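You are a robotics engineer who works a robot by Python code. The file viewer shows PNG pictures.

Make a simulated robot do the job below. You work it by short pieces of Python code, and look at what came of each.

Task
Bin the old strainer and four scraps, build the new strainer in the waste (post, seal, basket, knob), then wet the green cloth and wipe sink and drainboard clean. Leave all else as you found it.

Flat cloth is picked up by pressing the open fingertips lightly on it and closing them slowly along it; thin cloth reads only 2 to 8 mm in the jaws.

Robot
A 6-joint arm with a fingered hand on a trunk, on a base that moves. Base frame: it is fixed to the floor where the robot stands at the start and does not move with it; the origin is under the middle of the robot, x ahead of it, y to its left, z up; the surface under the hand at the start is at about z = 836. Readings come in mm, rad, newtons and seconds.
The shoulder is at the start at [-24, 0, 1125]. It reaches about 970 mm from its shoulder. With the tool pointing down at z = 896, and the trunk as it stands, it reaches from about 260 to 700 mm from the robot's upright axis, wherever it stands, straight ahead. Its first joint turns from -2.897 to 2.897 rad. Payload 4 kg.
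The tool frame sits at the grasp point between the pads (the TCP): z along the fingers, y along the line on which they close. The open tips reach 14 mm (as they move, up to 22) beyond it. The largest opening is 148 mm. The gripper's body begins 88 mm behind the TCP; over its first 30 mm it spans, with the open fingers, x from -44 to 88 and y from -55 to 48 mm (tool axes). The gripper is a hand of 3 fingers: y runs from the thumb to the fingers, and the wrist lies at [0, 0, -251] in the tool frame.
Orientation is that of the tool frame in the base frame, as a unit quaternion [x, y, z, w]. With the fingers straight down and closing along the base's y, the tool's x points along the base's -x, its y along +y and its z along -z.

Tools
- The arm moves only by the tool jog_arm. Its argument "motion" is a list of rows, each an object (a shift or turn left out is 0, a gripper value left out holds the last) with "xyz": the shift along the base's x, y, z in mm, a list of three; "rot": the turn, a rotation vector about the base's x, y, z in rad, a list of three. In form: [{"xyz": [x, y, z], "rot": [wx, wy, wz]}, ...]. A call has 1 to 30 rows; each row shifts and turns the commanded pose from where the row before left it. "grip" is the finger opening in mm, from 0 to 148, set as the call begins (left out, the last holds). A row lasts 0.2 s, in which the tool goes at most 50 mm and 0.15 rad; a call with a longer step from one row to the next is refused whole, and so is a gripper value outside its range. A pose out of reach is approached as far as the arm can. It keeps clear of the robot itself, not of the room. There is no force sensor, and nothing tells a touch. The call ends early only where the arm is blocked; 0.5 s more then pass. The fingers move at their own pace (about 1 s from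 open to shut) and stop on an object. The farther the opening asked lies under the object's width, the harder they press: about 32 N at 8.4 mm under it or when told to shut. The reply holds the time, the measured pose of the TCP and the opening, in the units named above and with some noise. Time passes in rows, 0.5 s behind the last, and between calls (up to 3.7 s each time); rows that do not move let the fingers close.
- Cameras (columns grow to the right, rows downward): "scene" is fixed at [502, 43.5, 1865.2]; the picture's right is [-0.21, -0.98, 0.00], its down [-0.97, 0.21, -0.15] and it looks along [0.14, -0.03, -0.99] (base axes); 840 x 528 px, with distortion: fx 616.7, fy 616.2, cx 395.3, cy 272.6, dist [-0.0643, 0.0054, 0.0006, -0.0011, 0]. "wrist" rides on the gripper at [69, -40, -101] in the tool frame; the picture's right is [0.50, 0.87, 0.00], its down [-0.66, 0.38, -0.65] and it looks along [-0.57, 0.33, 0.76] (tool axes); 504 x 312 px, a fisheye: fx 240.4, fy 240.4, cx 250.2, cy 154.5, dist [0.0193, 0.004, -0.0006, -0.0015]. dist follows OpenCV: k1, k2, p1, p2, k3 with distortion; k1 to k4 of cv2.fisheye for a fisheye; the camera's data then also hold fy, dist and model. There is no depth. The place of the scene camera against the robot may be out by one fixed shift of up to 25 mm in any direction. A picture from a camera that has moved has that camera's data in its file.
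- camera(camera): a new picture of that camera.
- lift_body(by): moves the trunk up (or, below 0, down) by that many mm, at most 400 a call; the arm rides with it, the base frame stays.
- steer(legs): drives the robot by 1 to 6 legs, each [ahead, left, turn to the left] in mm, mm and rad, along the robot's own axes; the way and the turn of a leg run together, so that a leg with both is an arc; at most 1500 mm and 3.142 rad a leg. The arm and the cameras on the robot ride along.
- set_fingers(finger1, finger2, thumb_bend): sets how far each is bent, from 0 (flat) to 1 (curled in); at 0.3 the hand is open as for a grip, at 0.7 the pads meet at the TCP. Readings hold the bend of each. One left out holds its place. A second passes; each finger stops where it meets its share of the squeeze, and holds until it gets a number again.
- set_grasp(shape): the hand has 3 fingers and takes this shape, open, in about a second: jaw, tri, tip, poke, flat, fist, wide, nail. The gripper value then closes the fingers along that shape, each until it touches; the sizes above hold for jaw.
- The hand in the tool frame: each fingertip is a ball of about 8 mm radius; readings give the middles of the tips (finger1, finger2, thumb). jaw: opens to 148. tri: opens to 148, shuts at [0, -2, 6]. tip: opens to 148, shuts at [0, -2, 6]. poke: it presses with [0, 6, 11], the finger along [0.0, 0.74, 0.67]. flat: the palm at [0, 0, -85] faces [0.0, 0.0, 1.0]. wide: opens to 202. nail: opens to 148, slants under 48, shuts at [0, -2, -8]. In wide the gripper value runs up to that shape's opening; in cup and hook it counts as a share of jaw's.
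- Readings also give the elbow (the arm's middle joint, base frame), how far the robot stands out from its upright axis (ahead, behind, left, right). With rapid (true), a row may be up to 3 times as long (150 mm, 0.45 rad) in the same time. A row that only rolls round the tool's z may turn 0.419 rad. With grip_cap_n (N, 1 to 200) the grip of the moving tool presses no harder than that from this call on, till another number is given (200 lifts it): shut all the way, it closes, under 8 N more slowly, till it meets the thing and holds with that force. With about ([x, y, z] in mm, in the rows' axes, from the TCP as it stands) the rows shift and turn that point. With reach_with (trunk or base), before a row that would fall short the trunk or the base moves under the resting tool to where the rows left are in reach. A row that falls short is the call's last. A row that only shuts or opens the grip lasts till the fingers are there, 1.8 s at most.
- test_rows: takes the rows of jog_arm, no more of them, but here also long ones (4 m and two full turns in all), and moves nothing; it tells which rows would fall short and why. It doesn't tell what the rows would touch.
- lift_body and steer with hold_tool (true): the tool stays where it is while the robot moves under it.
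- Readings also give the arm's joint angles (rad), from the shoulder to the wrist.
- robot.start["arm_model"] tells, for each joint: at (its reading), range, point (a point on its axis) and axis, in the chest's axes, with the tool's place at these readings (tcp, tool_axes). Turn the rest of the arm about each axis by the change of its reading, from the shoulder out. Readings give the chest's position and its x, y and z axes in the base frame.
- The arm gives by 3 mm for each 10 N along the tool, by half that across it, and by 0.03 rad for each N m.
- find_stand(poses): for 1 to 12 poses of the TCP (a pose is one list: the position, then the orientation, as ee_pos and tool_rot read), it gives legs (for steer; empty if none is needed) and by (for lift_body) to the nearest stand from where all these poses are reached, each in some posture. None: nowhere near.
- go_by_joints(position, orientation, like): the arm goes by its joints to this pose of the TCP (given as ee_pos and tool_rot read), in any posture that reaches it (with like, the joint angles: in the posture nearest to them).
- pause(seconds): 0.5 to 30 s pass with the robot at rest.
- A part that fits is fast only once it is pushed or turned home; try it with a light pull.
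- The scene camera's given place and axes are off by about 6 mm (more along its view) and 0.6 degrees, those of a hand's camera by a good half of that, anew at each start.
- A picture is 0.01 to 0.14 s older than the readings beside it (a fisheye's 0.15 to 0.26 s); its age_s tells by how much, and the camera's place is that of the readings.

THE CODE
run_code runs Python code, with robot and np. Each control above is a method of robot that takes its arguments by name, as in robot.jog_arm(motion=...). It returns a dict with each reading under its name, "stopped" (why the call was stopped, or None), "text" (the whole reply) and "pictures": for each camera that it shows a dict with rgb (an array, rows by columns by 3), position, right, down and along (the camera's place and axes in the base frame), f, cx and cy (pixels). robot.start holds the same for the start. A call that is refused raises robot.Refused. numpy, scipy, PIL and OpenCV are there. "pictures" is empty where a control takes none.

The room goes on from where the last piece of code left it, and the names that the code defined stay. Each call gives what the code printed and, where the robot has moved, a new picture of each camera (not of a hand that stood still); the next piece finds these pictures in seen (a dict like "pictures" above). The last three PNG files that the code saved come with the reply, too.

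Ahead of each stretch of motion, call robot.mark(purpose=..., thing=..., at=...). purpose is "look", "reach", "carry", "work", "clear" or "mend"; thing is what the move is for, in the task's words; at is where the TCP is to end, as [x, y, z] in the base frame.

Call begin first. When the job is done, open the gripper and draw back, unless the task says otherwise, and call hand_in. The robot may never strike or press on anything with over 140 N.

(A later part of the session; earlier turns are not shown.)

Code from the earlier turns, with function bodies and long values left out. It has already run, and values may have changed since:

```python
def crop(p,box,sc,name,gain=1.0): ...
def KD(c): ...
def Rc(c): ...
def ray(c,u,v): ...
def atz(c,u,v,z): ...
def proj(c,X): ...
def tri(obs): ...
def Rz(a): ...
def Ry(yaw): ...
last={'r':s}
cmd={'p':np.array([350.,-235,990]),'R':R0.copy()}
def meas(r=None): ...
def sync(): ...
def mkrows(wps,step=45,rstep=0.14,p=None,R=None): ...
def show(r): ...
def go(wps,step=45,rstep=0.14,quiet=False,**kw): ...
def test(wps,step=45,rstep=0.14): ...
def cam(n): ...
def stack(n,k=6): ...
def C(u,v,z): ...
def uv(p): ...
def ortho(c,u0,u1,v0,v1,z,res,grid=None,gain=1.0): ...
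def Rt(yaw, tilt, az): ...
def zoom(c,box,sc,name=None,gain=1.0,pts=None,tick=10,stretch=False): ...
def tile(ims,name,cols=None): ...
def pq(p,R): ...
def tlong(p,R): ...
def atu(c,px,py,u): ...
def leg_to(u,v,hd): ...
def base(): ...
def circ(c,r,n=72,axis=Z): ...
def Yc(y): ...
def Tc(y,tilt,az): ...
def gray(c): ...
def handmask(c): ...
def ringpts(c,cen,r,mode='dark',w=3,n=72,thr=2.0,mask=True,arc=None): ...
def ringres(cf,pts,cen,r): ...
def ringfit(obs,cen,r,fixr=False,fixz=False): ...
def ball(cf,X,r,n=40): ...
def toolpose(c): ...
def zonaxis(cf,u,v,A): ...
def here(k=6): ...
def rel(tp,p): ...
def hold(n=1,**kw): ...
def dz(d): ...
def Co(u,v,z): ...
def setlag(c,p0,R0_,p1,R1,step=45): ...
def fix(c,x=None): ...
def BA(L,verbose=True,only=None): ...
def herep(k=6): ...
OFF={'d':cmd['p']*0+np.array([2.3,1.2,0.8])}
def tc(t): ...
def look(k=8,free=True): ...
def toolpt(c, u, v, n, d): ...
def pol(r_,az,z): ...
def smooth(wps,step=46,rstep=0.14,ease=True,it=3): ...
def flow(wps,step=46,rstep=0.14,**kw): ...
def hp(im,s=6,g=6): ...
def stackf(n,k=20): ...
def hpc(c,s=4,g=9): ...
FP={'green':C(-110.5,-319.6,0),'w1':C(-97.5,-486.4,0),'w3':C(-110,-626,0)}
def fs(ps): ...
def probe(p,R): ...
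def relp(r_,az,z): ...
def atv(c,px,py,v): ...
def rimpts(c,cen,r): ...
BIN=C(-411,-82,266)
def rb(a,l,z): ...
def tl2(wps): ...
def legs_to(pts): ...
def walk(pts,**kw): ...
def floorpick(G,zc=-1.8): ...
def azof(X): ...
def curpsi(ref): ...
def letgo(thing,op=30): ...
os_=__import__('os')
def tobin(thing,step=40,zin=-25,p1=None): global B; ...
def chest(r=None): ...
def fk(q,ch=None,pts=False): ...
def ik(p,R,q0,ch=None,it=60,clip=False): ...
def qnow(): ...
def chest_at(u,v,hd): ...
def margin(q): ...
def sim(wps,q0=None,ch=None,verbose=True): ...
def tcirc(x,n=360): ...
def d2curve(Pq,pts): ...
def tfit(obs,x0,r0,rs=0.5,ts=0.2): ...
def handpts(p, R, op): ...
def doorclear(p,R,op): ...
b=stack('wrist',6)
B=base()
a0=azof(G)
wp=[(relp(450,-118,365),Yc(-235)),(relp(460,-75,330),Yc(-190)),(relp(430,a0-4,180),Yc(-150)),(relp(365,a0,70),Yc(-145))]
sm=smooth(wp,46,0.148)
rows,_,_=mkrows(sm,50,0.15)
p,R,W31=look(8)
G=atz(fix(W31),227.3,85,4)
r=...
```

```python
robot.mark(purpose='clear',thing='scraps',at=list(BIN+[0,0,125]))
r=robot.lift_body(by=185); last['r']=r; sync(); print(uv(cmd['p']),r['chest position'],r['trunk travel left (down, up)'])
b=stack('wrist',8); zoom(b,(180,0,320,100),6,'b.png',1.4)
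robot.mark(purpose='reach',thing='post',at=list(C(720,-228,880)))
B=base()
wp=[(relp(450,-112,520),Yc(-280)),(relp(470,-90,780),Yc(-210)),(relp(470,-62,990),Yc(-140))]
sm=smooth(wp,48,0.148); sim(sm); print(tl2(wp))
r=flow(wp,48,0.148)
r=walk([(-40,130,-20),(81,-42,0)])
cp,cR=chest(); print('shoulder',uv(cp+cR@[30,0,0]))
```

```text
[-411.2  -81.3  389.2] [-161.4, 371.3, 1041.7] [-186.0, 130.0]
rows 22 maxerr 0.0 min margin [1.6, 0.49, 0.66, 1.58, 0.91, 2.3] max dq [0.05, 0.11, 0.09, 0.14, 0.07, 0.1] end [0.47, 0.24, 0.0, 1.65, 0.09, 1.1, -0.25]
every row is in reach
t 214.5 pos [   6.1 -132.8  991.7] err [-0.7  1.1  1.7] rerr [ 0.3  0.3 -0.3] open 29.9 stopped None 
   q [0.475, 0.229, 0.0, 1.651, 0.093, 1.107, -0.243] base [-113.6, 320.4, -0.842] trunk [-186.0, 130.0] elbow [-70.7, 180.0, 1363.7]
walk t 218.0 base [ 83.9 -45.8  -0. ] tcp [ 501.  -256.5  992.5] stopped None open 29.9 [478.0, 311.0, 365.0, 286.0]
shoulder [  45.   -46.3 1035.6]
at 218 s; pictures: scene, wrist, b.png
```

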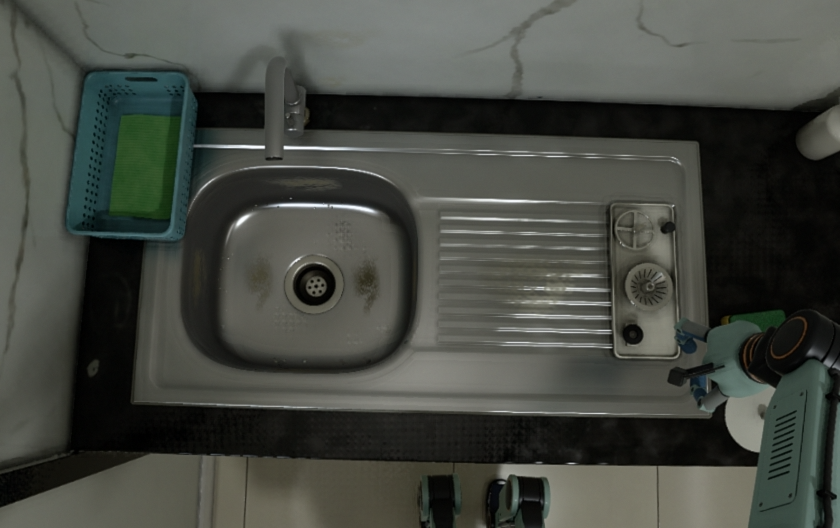

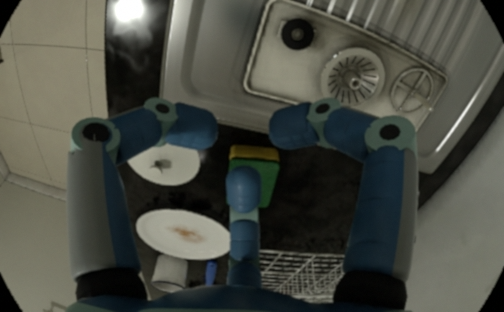

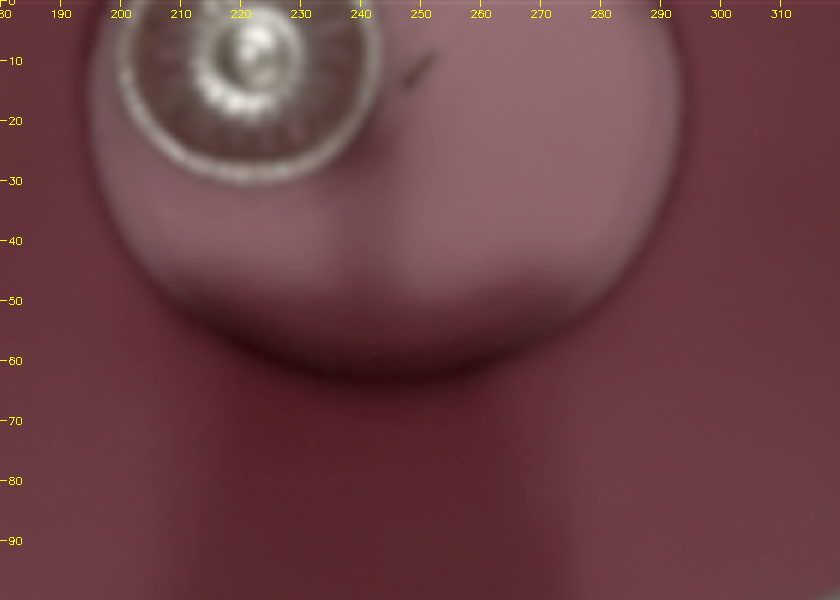

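```python
robot.mark(purpose='reach',thing='post',at=list(C(720,-228,880)))
r=walk([(79,-10,88)],hold_tool=True); print(r['text'])
cp,cR=chest(); print('shoulder',uv(cp+cR@[30,0,0]))
p,R,W32=look(15); S11=stack('scene',15)
zoom(W32,(265,5,465,145),6,'a.png',1.1)
zoom(S11,(600,195,690,365),7,'b.png',1.2)
```

```text
walk t 230.9 base [78.2 -9.6 88.4] tcp [ 502.8 -255.6  992.2] stopped None open 29.9 [260.0, 311.0, 365.0, 489.0]
clock: 230.9
ee_pos: [431.5, -363.3, 992.2]
tool_rot: [0.854, 0.52, -0.001, -0.002]
opening: 29.9
shape: nail
bend: [0.67, 0.67, 0.55]
fingertips: [[20.6, 12.1, -7.5], [-19.9, 11.5, -8.2], [0.1, -22.5, -8.2]]
joint angles: [2.061, 0.403, 0.0, 1.761, 0.185, 1.079, -0.367]
elbow: [213.6, -125.6, 1373.8]
trunk travel left (down, up): [-187.0, 130.0]
robot x, y, heading: [74.0, -27.1, 1.313]
stands out: [260.0, 311.0, 365.0, 489.0]
chest position: [56.3, -91.9, 1041.7]
chest axes: [[0.2516, 0.9503, -0.1834], [-0.9667, 0.2559, 0.0], [0.047, 0.1773, 0.983]]
shoulder [  76.6  -47.2 1036.2]
at [ 501.6 -254.3  990.8] off [ 0.9 -1.6  1.4]
at 231 s; pictures: scene, wrist, a.png, b.png
```

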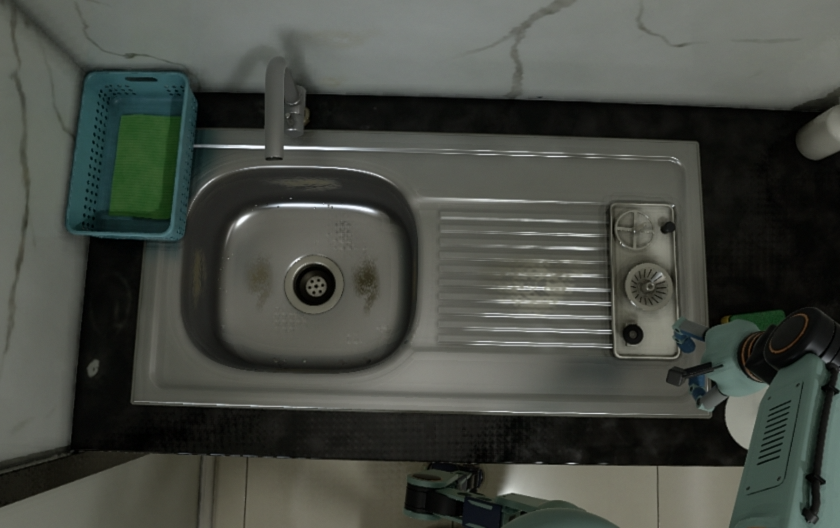

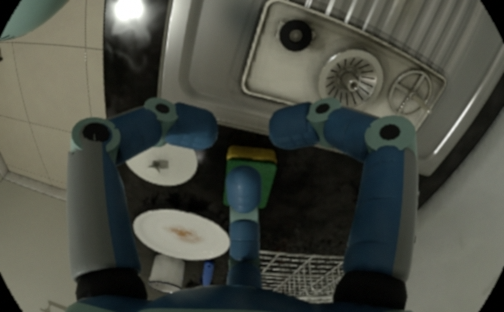

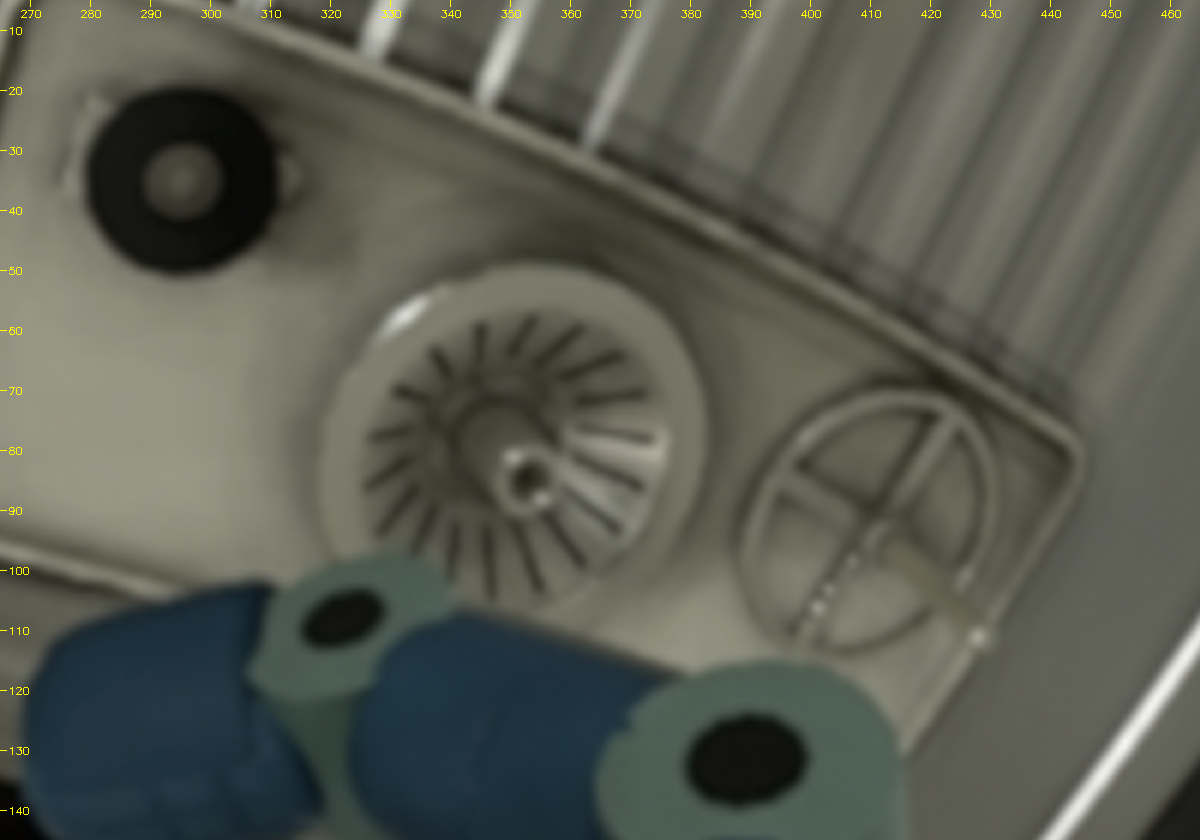

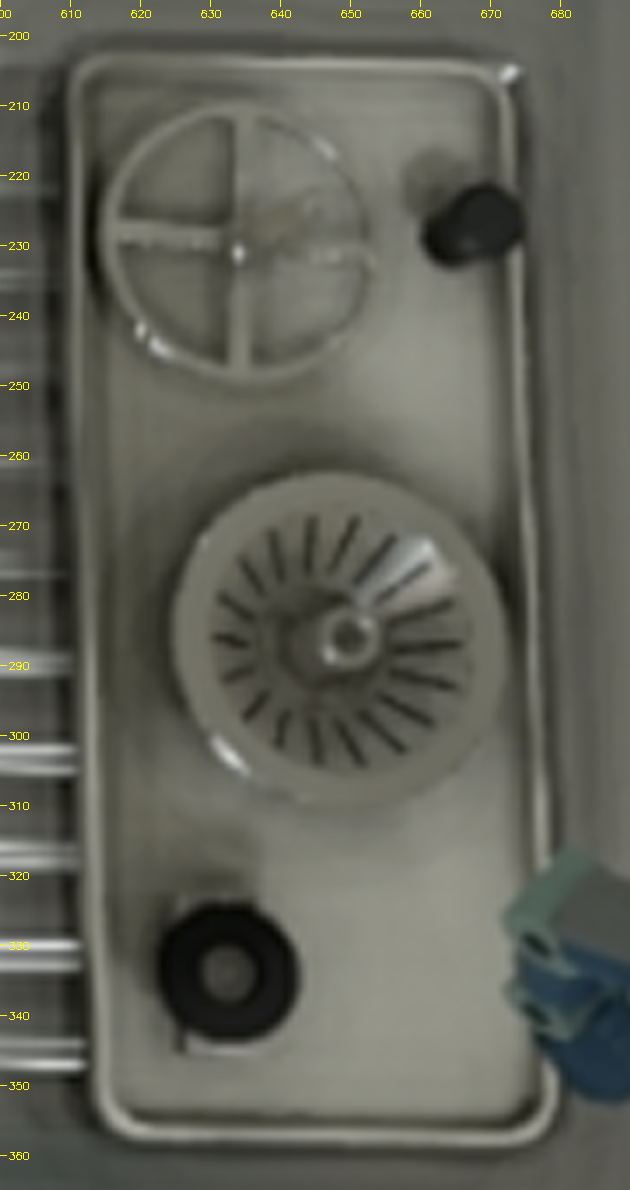

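```python
import inspect
print(W32.keys() if isinstance(W32,dict) else type(W32))
print(meas())
```

```text
dict_keys(['position', 'right', 'down', 'along', 'f', 'cx', 'cy', 'fy', 'dist', 'model', 'age_s', 'rgb'])
(array([ 431.6, -363.1,  992.3]), array([[ 0.5,  0.9, -0. ],
       [ 0.9, -0.5,  0. ],
       [ 0. , -0. , -1. ]]))
at 231 s; pictures: none, as the robot has not moved
```

```python
Wc=stack('wrist',10); Sc=stack('scene',10)
W33=Wc; S12=Sc
zoom(W33,(250,0,504,180),5,'a.png',tick=10)
zoom(S12,(590,190,720,370),6,'b.png',tick=10)
print(fix(W33)['position'], uv(fix(W33)['position']))
```

```text
[ 430.  -284.7 1093.2] [ 483.5 -179.4 1093.2]
at 231 s; pictures: a.png, b.png
```

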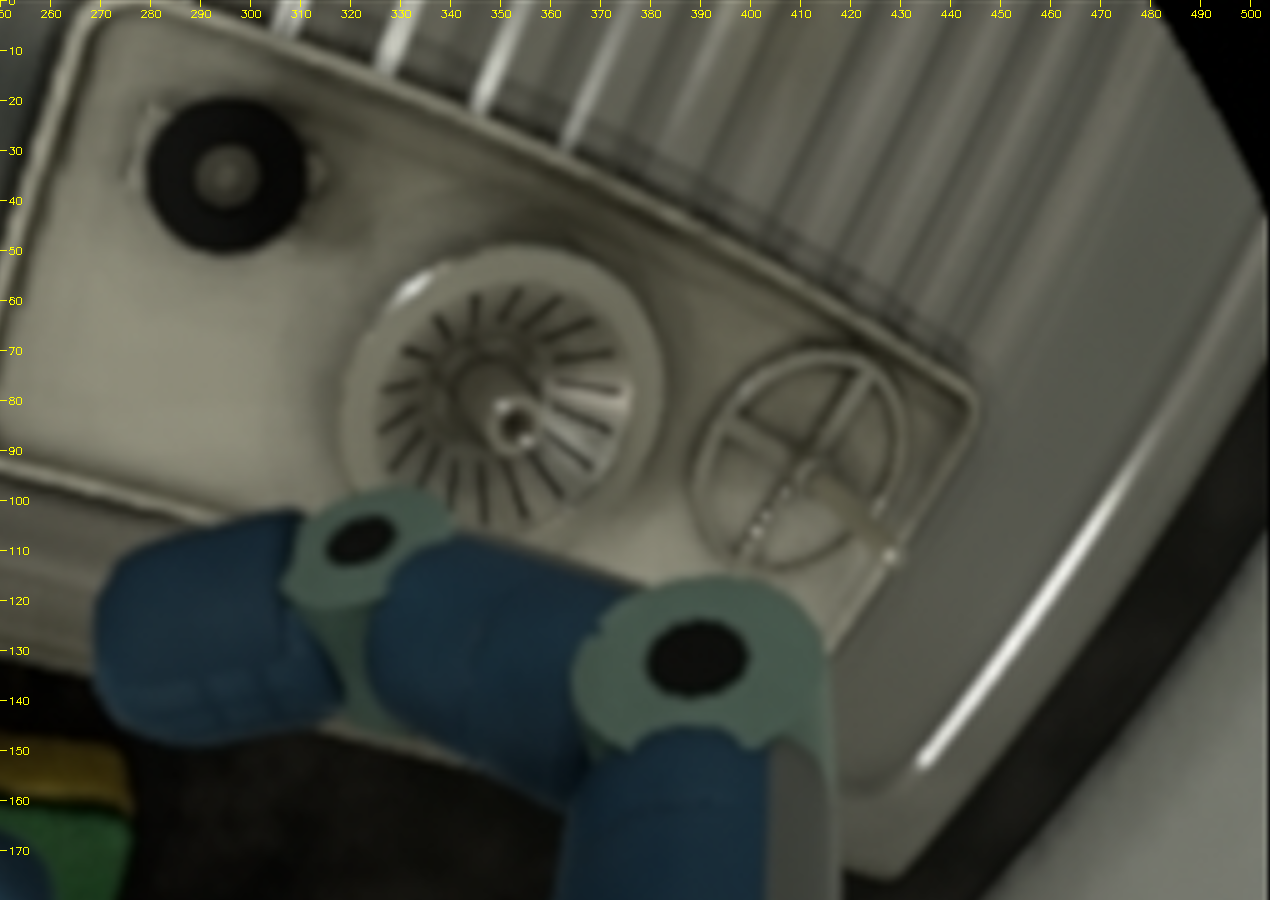

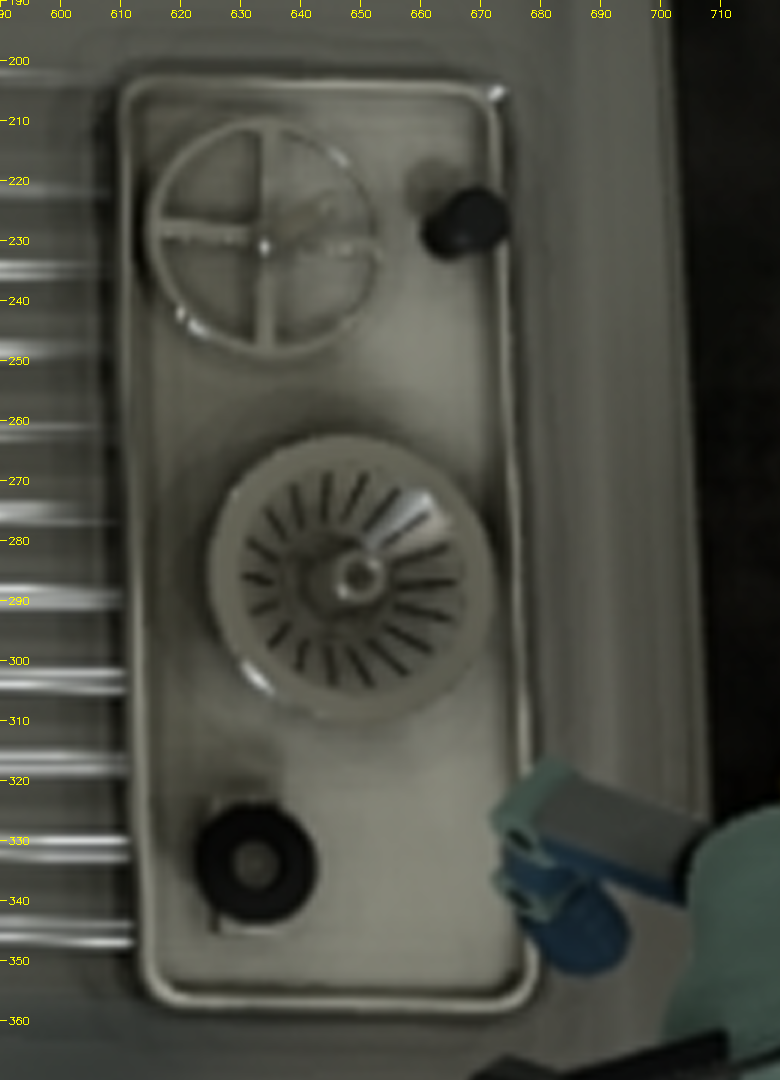

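```python
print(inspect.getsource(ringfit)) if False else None
w=fix(W33); s=fix(S12)
def T(a,b):
    r=tri([(w,*a),(s,*b)])
    return r
try:
    print(T((410.5,92),(634.2,229.5)))
except Exception as e:
    print('err',e)
zoom(W33,(380,60,450,130),14,'a.png',tick=5,stretch=True)
zoom(S12,(610,200,680,255),14,'b.png',tick=5,stretch=True)
```

```text
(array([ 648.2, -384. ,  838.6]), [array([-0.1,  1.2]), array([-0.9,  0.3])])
at 231 s; pictures: a.png, b.png
```

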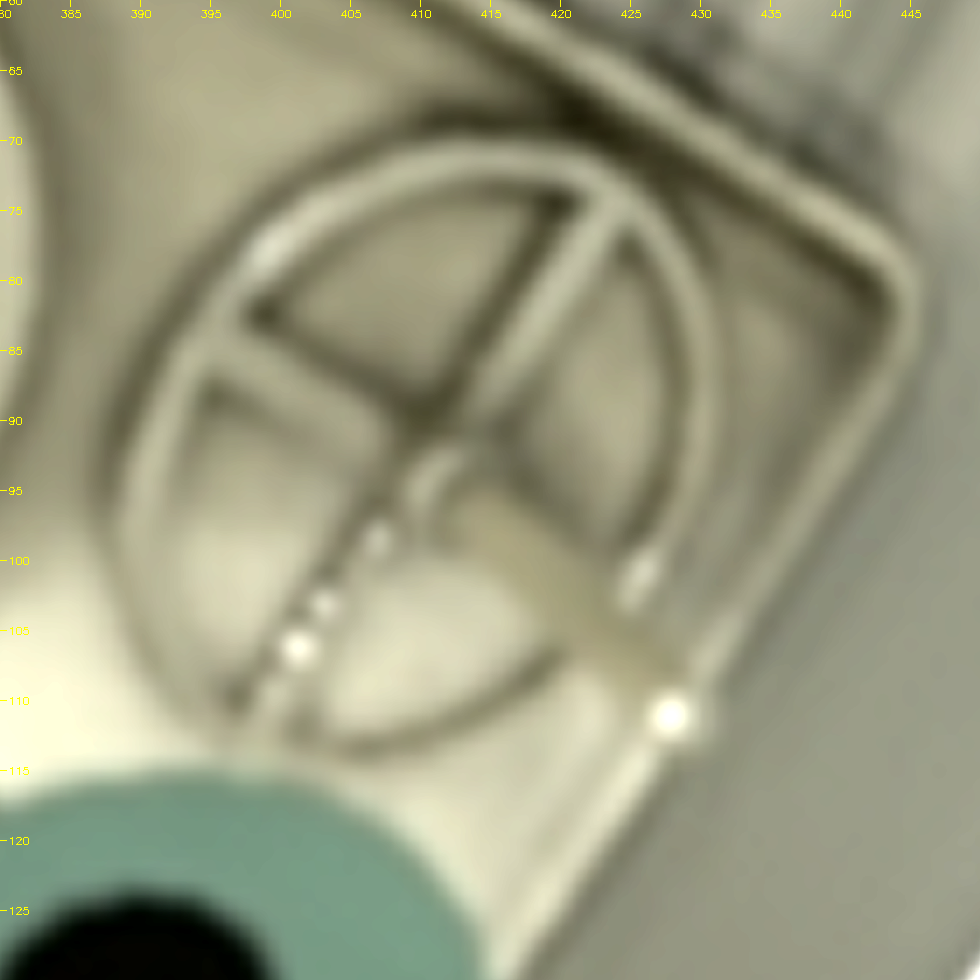

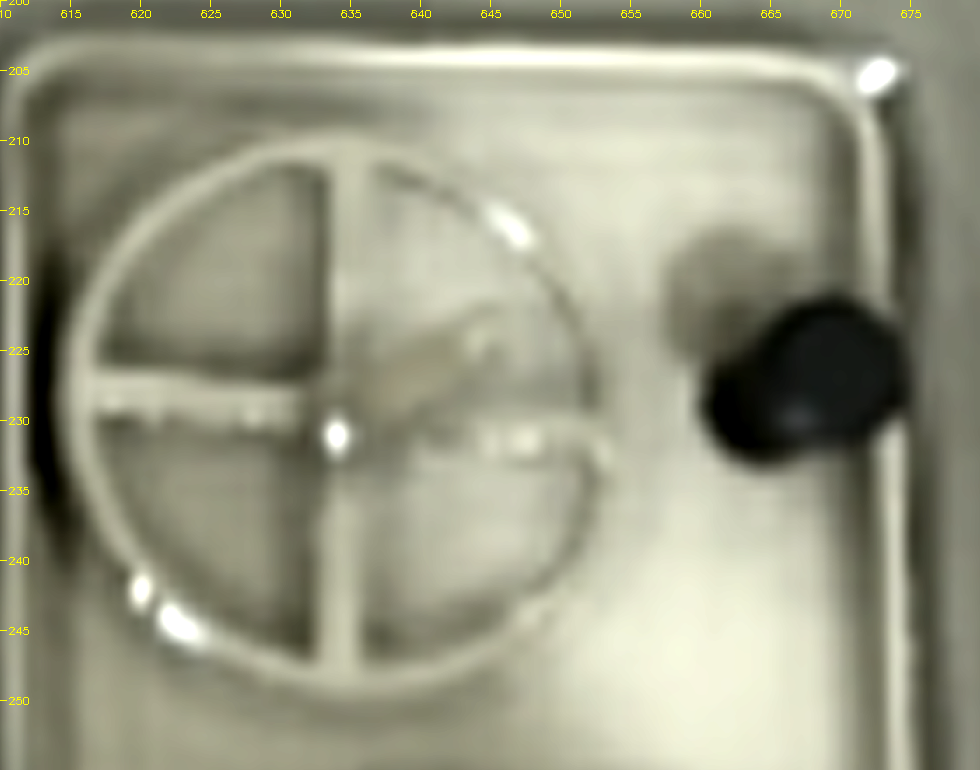

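```python
np.set_printoptions(precision=1,suppress=True)
for nm,a,b in [('ringc',(411,92.5),(634.3,229.5)),('rodtop',(427.5,110.5),(644.5,224.5)),('seal',(295.5,35),(632.5,334)),('tube',(352.7,85.3),(650,286)),('dishc',(350.3,79),(648.5,286))]:
    p,res=T(a,b); print(nm,uv(p),res)
# ring points
for px in [(424,74),(394,84),(398.5,111.5),(426,101.5)]:
    print(uv(atz(w,*px,839)))
for px in [(634.5,210.5),(615.5,228),(634,248.5),(653,231.5)]:
    print(uv(atz(s,*px,839)))
```

```text
ringc [ 718.3 -226.3  840. ] [array([-0.1,  1. ]), array([-0.8,  0.3])]
rodtop [ 717.7 -227.7  882.6] [array([-0. ,  0.3]), array([-0.2,  0.1])]
seal [ 541.9 -215.2  850.1] [array([0.3, 0.4]), array([-0.2,  0.2])]
tube [ 620.7 -243.4  858.4] [array([-0. ,  0.2]), array([-0.2,  0. ])]
dishc [ 620.9 -242.2  849.2] [array([0.1, 2.4]), array([-1.6,  0.6])]
[ 721.8 -194.4  839. ]
[ 685.6 -225.4  839. ]
[ 717.1 -257.2  839. ]
[ 752.7 -226.4  839. ]
[ 752.  -229.6  839. ]
[ 720.6 -195.8  839. ]
[ 686.3 -226.5  839. ]
[ 716.6 -260.3  839. ]
at 231 s; pictures: none, as the robot has not moved
```

```python
POST=np.array([718.3,-227.])
robot.mark(purpose='reach',thing='post',at=[float(x) for x in C(POST[0],POST[1],874)])
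r=robot.set_grasp(shape='tri'); last['r']=r
Rp=Yc(-105)
flow([(C(620,-240,965),Rp),(C(POST[0],POST[1],918),Rp)],grip=34,grip_cap_n=200)
p,R,W34=look(8)
print(uv(p),OFF)
zoom(W34,(150,60,350,260),5,'a.png',tick=10,gain=1.2)
```

```text
t 235.0 pos [ 647.3 -384.   919.1] err [-0.5  0.5  1.1] rerr [ 0.2 -0.  -0.2] open 32.1 stopped None 
   q [1.847, 0.981, 0.0, 0.916, 0.187, 1.302, -0.096] base [74.0, -27.1, 1.313] trunk [-187.0, 130.0] elbow [358.6, -201.6, 1224.4]
at [ 717.8 -227.2  917.8] off [0.6 0.1 0.2]
[ 717.8 -227.2  917.8] {'d': array([0.6, 0.1, 0.2])}
at 236 s; pictures: scene, wrist, a.png
```

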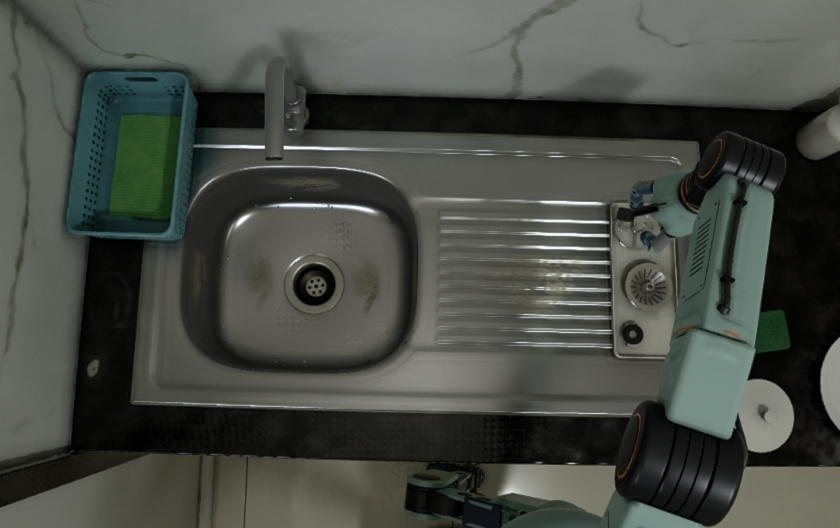

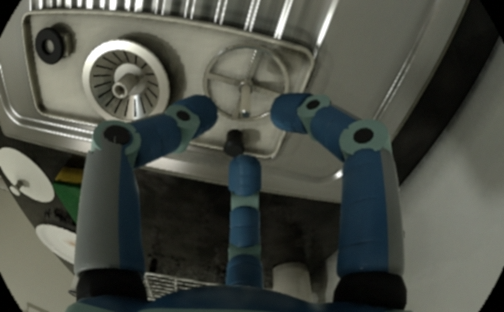

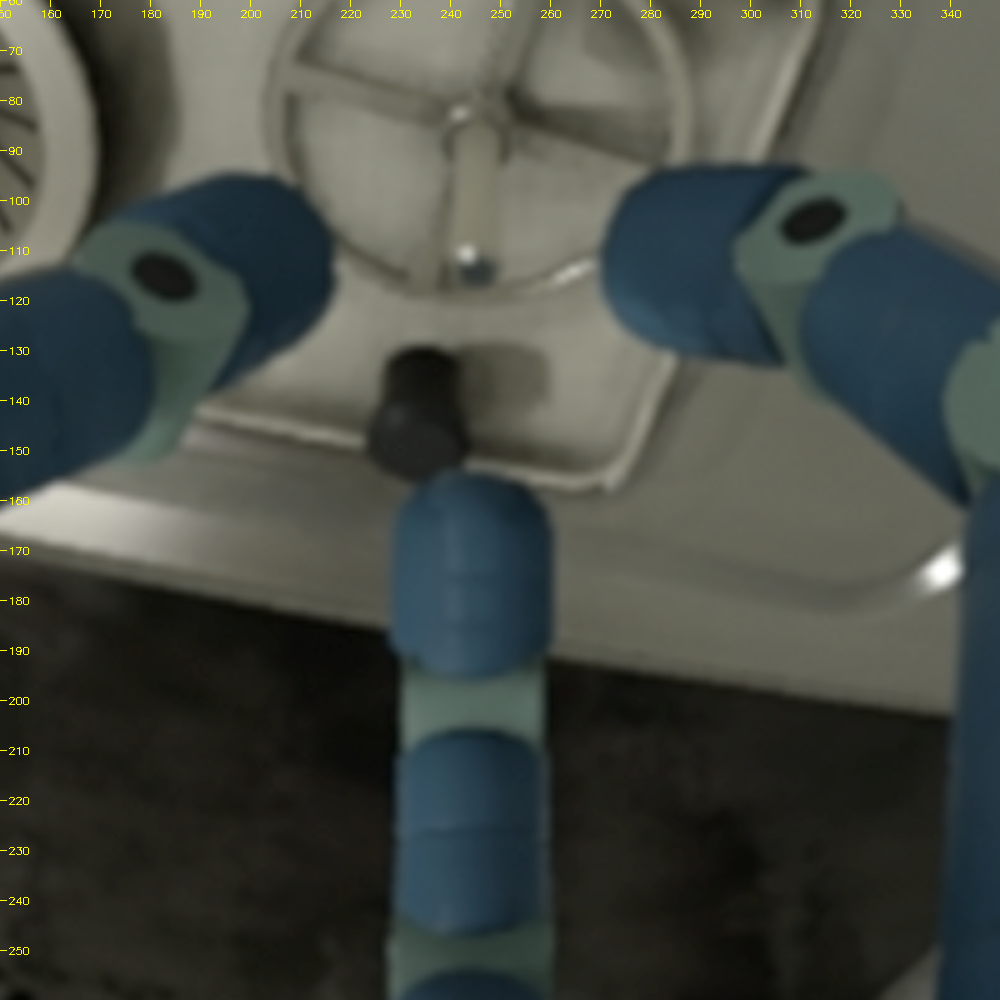

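```python
zoom(W34,(195,35,305,165),8,'a.png',tick=5,stretch=True)
zoom(W34,(20,15,180,130),7,'b.png',tick=5,stretch=False,gain=1.3)
```

```text
at 236 s; pictures: a.png, b.png
```

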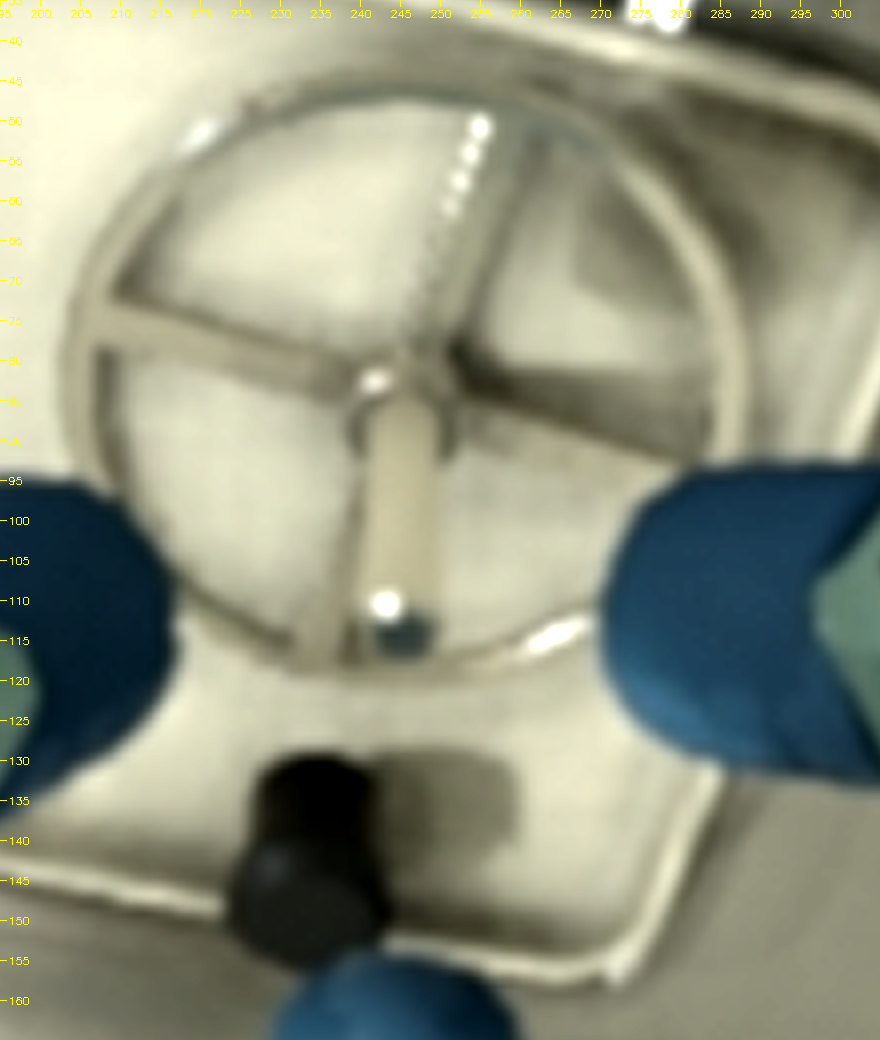

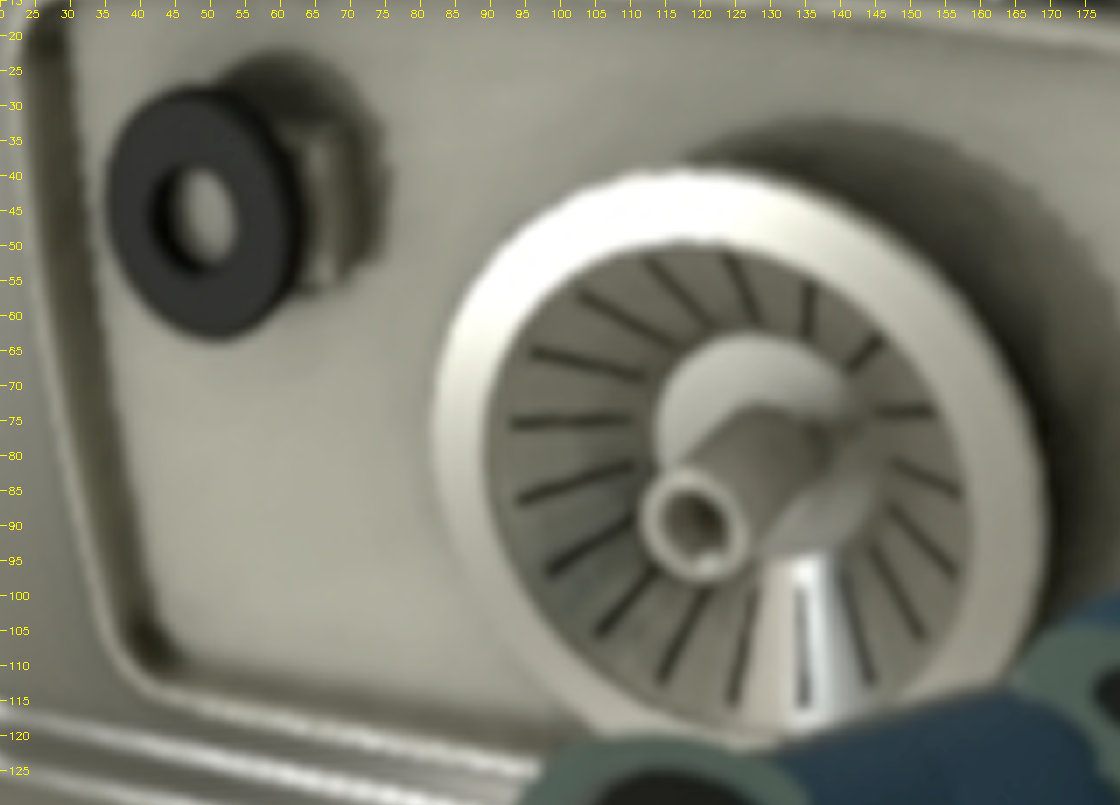

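```python
w1=fix(W33); w2=fix(W34)
def T3(a,b,c=None):
    o=[(w1,*a),(w2,*b)]
    p,res=tri(o); out=[uv(p),np.round(np.array(res),1).tolist()]
    if c is not None:
        p,res=tri(o+[(s,*c)]); out+=[uv(p),np.round(np.array(res),1).tolist()]
    return out
print('rodtop ball centre',T3((427.3,110.3),(245,112.5),(644.5,224.5)))
print('ringc',T3((411,92.5),(245.5,82.5),(634.3,229.5)))
print('spoke u+',T3((424,74),(258,48))) 
print('tube top',T3((352.7,85.3),(119.2,89.6),(650,286)))
print('seal top',T3((295.5,35.3),(47.6,46.3),(632.5,334)))
print('knob top', uv(tri([(w2,233.5,148.5),(s,669.5,226.5)])[0]))
for nm,px in [('ring u+',(286,92.5)),('ring u-',(205,74.5)),('ring v+',(257.5,47)),('ring v-',(234.5,118))]:
    print(nm,uv(atz(w2,*px,839)))
```

```text
rodtop ball centre [array([ 718.5, -228.8,  882.4]), [[0.0, 1.4], [-0.2, -2.5]], array([ 718.2, -228.5,  882.5]), [[0.0, 1.2], [-0.6, -2.8], [0.3, -0.2]]]
ringc [array([ 717.9, -226.1,  840.3]), [[-0.1, 0.8], [-0.0, -1.4]], array([ 718.2, -226.5,  840.4]), [[-0.1, 1.2], [0.1, -0.7], [-0.6, 0.3]]]
spoke u+ [array([ 719.5, -195.3,  842. ]), [[-0.2, 0.9], [0.1, -1.6]]]
tube top [array([ 620.3, -243.8,  859.7]), [[-0.0, 0.9], [-0.1, -1.3]], array([ 620.5, -243.6,  859.7]), [[0.1, 0.8], [0.1, -1.6], [0.3, 0.1]]]
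seal top [array([ 541.9, -216.6,  850.7]), [[-0.2, 1.4], [-0.2, -1.7]], array([ 542.1, -216.2,  850.5]), [[0.1, 1.1], [0.1, -2.2], [0.5, 0.1]]]
knob top [ 721.1 -279.4  860.9]
ring u+ [ 753.  -227.5  839. ]
ring u- [ 685.1 -228.6  839. ]
ring v+ [ 719.6 -196.6  839. ]
ring v- [ 717.4 -263.   839. ]
at 236 s; pictures: none, as the robot has not moved
```

```python
POST=np.array([718.5,-228.])
robot.mark(purpose='reach',thing='post',at=[float(x) for x in C(POST[0],POST[1],871)])
go([(tc(C(POST[0],POST[1],871)),Rp)],step=24,grip=26,quiet=True)
r=hold(4,grip=0,grip_cap_n=18)
p,R,W35=look(8,free=False)
print(uv(p), last['r'].get('opening'), last['r']['text'][-900:])
zoom(W35,(180,70,310,200),7,'a.png',tick=5,gain=1.2)
```

```text
at [ 719.2 -227.2  871.8] off [0.6 0.1 0.2]
[ 719.2 -227.2  871.8] 4.7 clock: 238.8
ee_pos: [647.2, -385.5, 869.9]
tool_rot: [0.859, 0.513, 0.001, -0.001]
opening: 4.7
shape: tri
bend: [0.72, 0.67, 0.71]
fingertips: [[3.4, 1.9, 4.3], [-12.4, 6.9, 4.4], [-0.6, -5.8, 4.8]]
joint angles: [1.836, 1.025, 0.0, 0.97, 0.194, 1.204, -0.105]
elbow: [367.6, -202.3, 1209.3]
trunk travel left (down, up): [-187.0, 130.0]
robot x, y, heading: [74.0, -27.1, 1.313]
stands out: [260.0, 311.0, 365.0, 697.0]
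chest position: [56.3, -91.8, 1041.8]
chest axes: [[0.2515, 0.9503, -0.1835], [-0.9667, 0.2559, 0.0], [0.047, 0.1774, 0.983]]
at 239 s; pictures: scene, wrist, a.png
```

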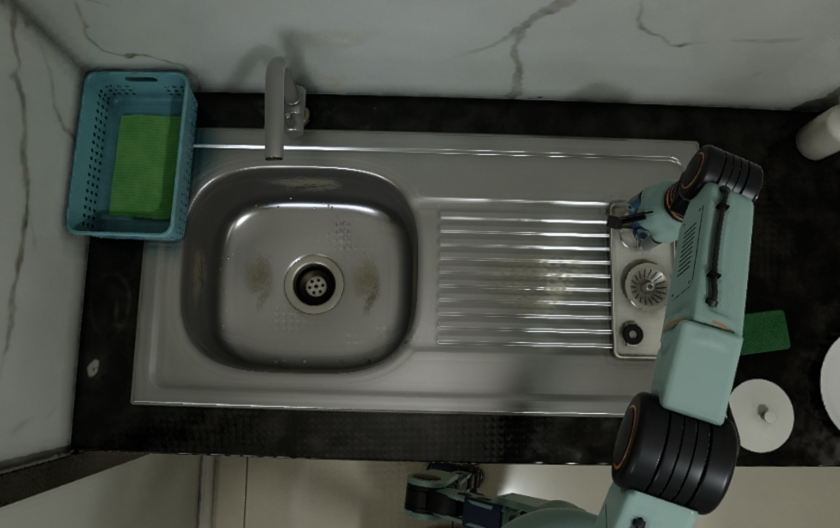

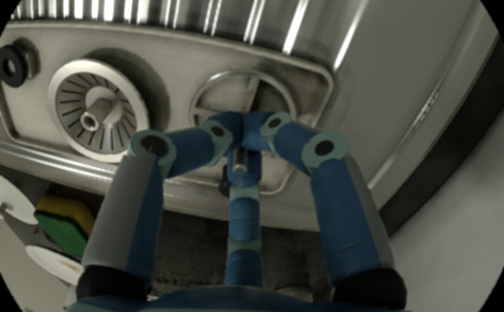

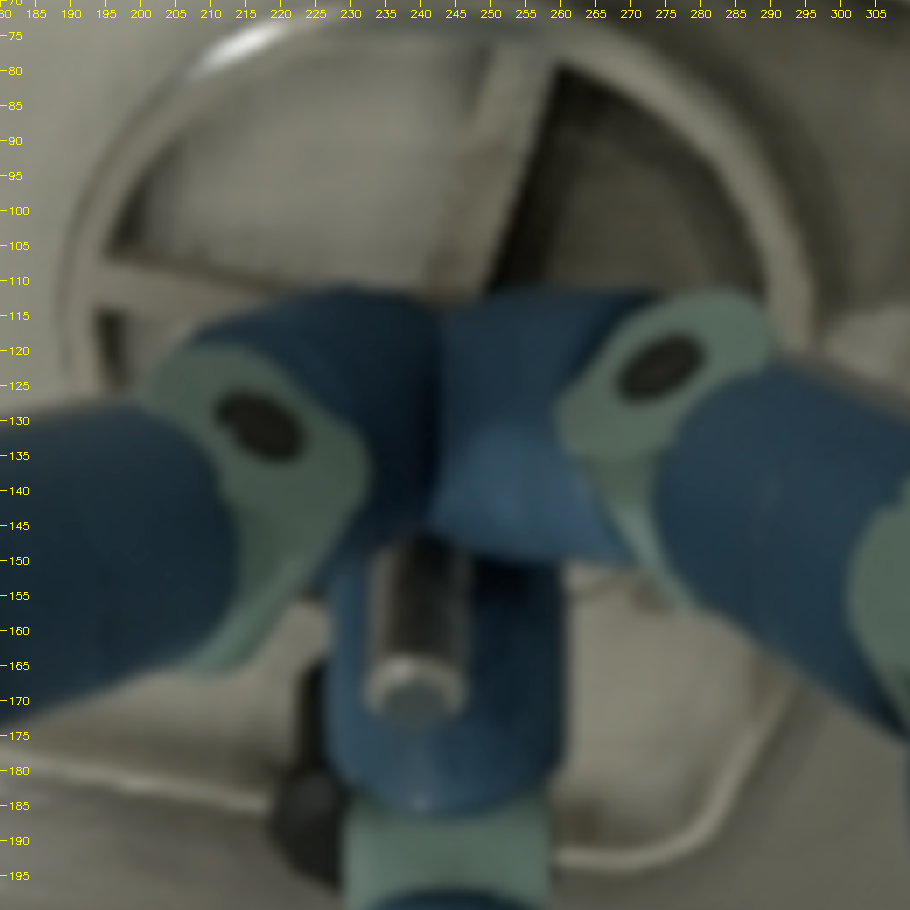

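```python
w3=fix(W35)
pp,RR=toolpose(W35) if True else None
print(uv(pp))
# ring points (centre line)
pts=[(191.5,110),(254.5,75.5),(293.5,113),(215,76.5),(278,87),(197,93)]
P=np.array([uv(atz(w3,*q,839.5)) for q in pts]); print(P)
from scipy.optimize import least_squares
f=least_squares(lambda x: np.hypot(P[:,0]-x[0],P[:,1]-x[1])-x[2],[718,-228,33]); print(f.x,f.fun)
for z in [878,880,882,884,886]:
    print(z,uv(atz(w3,239.5,168,z)))
tips=np.array(last['r']['fingertips']); print([uv(pp+RR@t) for t in tips])
```

```text
[ 719.2 -227.2  871.8]
[[ 685.9 -235.3  839.5]
 [ 719.2 -202.5  839.5]
 [ 750.8 -220.8  839.5]
 [ 696.6 -208.9  839.5]
 [ 735.  -206.   839.5]
 [ 687.7 -222.3  839.5]]
[ 719.4 -236.    34.3] [-0.7 -0.8  0.6  1.2 -0.5  0.3]
878 [ 720.7 -241.7  878. ]
880 [ 720.3 -239.8  880. ]
882 [ 719.9 -238.   882. ]
884 [ 719.5 -236.1  884. ]
886 [ 719.1 -234.3  886. ]
[array([ 721.9, -224.4,  867.6]), array([ 722.6, -241. ,  867.4]), array([ 713.5, -226.3,  867.1])]
at 239 s; pictures: none, as the robot has not moved
```

```python
WASTE=np.array([635.5,334.])
robot.mark(purpose='carry',thing='post',at=[float(x) for x in C(WASTE[0],WASTE[1],652)])
go([(C(719,-228,895),Rp)],step=14,quiet=True) if False else None
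flow([(C(719,-228,890),Rp,18),(C(712,-205,930),Rp,30),(C(645,200,930),Rp),(C(637,322,860),Rp),(C(636,338,712),Rp)],step=44)
p,R,W36=look(8)
print(uv(p), last['r']['opening'], last['r']['fingertips'])
zoom(W36,(150,20,340,200),5,'a.png',tick=10,gain=1.5)
```

```text
t 242.9 pos [696.9 185.2 712.1] err [0.7 0.8 0.1] rerr [ 0.1  0.2 -0.2] open 3.8 stopped None 
   q [0.932, 1.14, 0.0, 0.895, 0.18, 1.002, 0.785] base [74.0, -27.1, 1.313] trunk [-187.0, 130.0] elbow [400.4, 86.8, 1118.6]
at [634.4 337.4 711.5] off [1.7 0.2 0.5]
[634.4 337.4 711.5] 3.8 [[2.3, 2.0, 4.4], [-11.9, 6.5, 4.6], [0.4, -6.5, 5.0]]
at 243 s; pictures: scene, wrist, a.png
```

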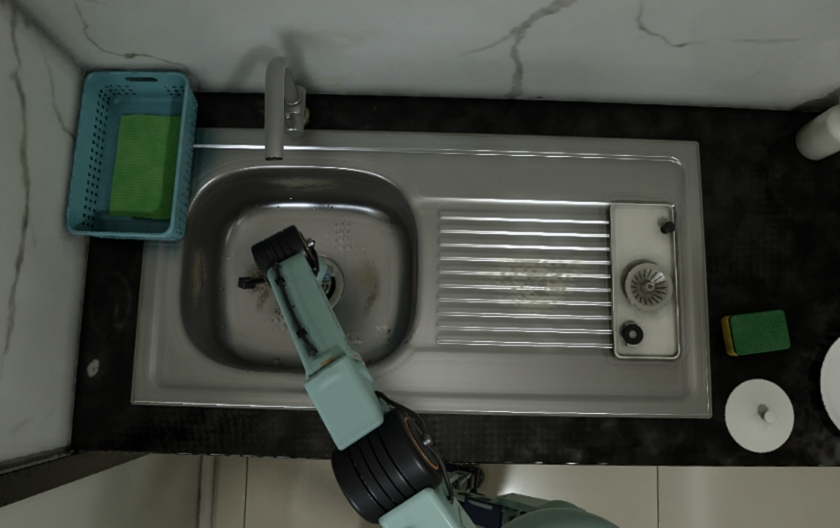

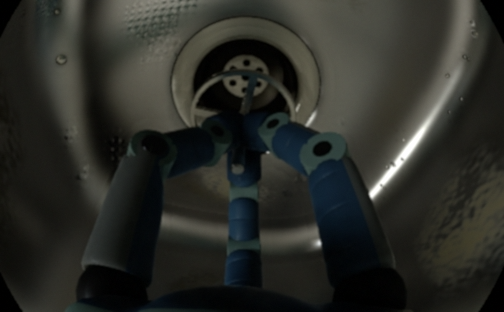

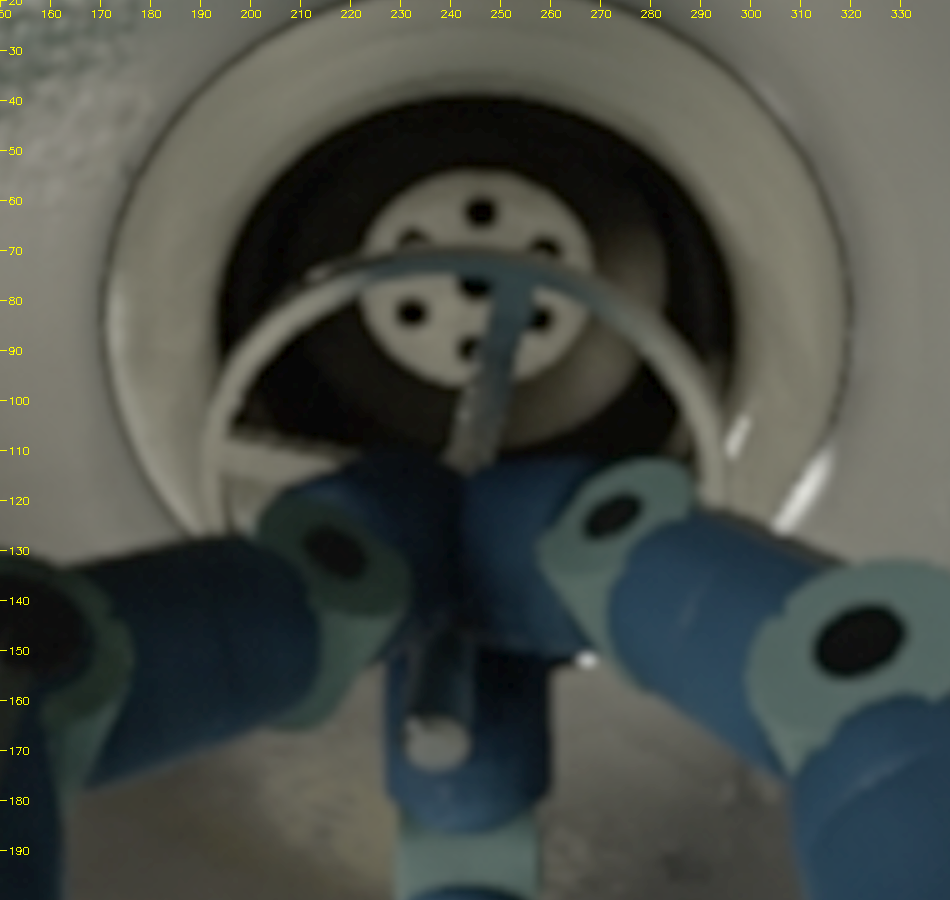

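```python
w=fix(W36)
def cfit(c,pts,r=None,z=None,x0=(635,334,640,40)):
    rays=[ray(c,*q) for q in pts]
    def res(x):
        zz=z if z is not None else x[2]; rr=r if r is not None else x[3]
        P=np.array([uv(atz(c,*q,zz)) for q in pts])
        return np.hypot(P[:,0]-x[0],P[:,1]-x[1])-rr
    f=least_squares(res,np.array(x0,float)); x=f.x.copy()
    if z is not None: x[2]=z
    if r is not None: x[3]=r
    return x,np.round(f.fun,1)
zoom(W36,(165,5,330,130),7,'a.png',tick=5,gain=2.6)
```

```text
at 243 s; pictures: a.png
```

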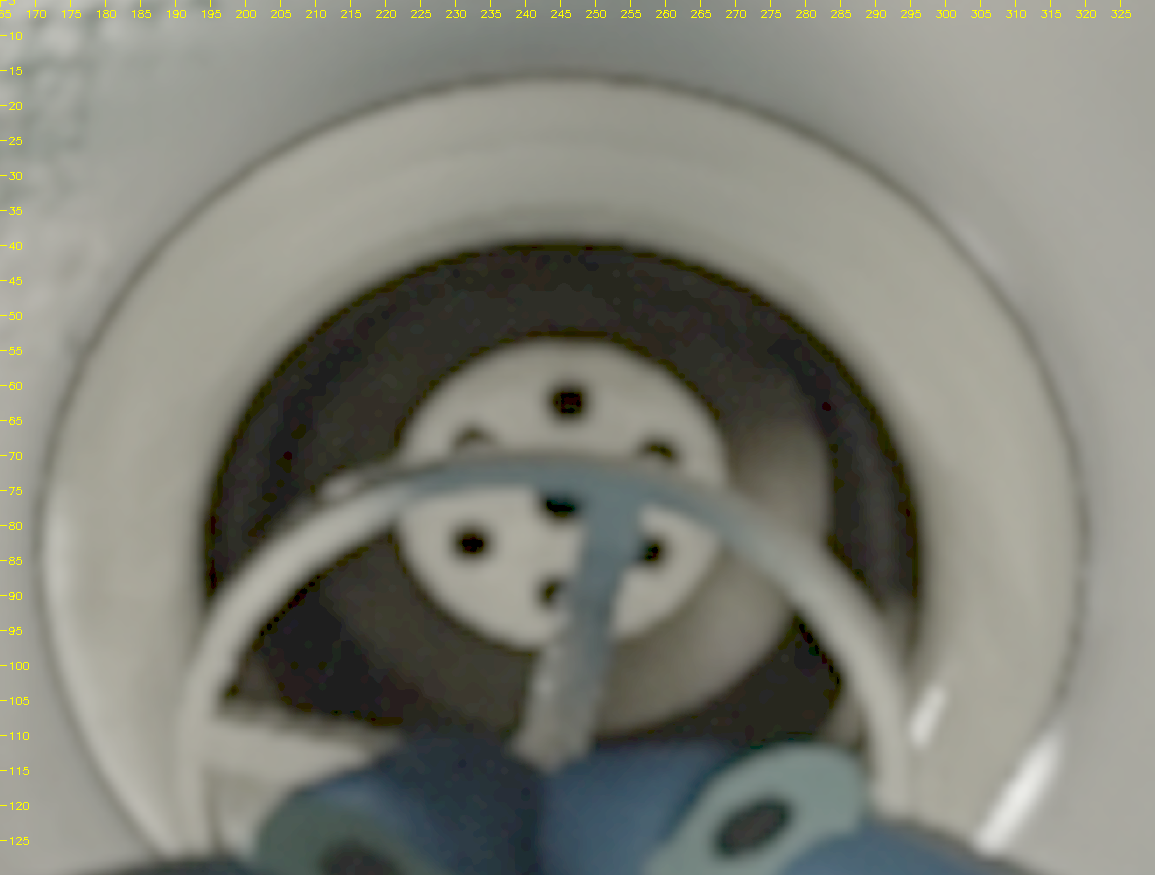

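```python
fl=[(245,15.3),(215,21),(190,38.5),(175,59),(170.2,85),(175,108),(186,125),(275,21),(300,37.5),(315,59),(320,82),(316,108)]
print('flange',cfit(w,fl,z=646)); print(cfit(w,fl,r=58.5))
op=[(245,39),(220,45),(203,60),(193.7,80),(270,45),(288,60),(296.7,82)]
print('open',cfit(w,op,z=643))
for z in [612,616,620,624,628]:
    print(z,uv(atz(w,245,76.3,z)), cfit(w,[(246,53.3),(227,62),(221.5,78),(232,94),(243,97.7),(262,90),(268.5,73),(263,61)],z=z)[0], cfit(w,[(283.5,75),(278,96),(265,105),(250,109.5),(228,106),(215,97),(280,60)],z=z)[0])
rg=[(192.5,112),(196,98),(205,85.5),(221,75.5),(242,71.7),(262,75.5),(280,87),(290,103),(292.5,117)]
p36,R36=toolpose(W36)
print('tcp',uv(p36))
for z in [676,678,680,682]: print('ring',cfit(w,rg,z=z))
for z in [720,722,724,726]: print(z,uv(atz(w,237.5,168,z)))
```

```text
flange (array([635.5, 334.3, 646. ,  58.5]), array([ 0.2,  0.2, -0.5,  0.2, -0. ,  0.2, -0.2,  0.1, -0.1, -0.1, -0.3,  0.4]))
(array([635.5, 334.2, 645.9,  58.5]), array([ 0.2,  0.2, -0.5,  0.2, -0. ,  0.1, -0.2,  0.1, -0.1, -0.1, -0.3,  0.3]))
open (array([635.3, 334.9, 643. ,  40.3]), array([ 0.2,  0.1, -0.4,  0.2,  0. , -0.1, -0. ]))
612 [635.  334.1 612. ] [635.  334.  612.   21.1] [635.7 333.4 612.   34.2]
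616 [634.7 335.6 616. ] [634.6 335.6 616.   20.7] [635.3 335.  616.   33.6]
620 [634.3 337.2 620. ] [634.3 337.1 620.   20.3] [634.9 336.6 620.   32.9]
624 [634.  338.7 624. ] [633.9 338.7 624.   19.9] [634.5 338.1 624.   32.2]
628 [633.6 340.3 628. ] [633.6 340.2 628.   19.4] [634.2 339.7 628.   31.5]
tcp [634.4 337.4 711.5]
ring (array([635.2, 328.6, 676. ,  33.9]), array([-0.1, -0. ,  0.1,  0.1,  0. , -0.1, -0.1, -0.2,  0.2]))
ring (array([634.9, 329.8, 678. ,  33.4]), array([-0.1, -0. ,  0.1,  0.1,  0. , -0.1, -0.1, -0.2,  0.2]))
ring (array([634.6, 331. , 680. ,  32.9]), array([-0.1, -0. ,  0.1,  0.1,  0. , -0.1, -0.1, -0.2,  0.2]))
ring (array([634.4, 332.2, 682. ,  32.4]), array([-0.1, -0. ,  0.1,  0.1,  0. , -0.1, -0.1, -0.1,  0.2]))
720 [634.4 324.9 720. ]
722 [634.  326.7 722. ]
724 [633.6 328.6 724. ]
726 [633.3 330.5 726. ]
at 243 s; pictures: none, as the robot has not moved
```

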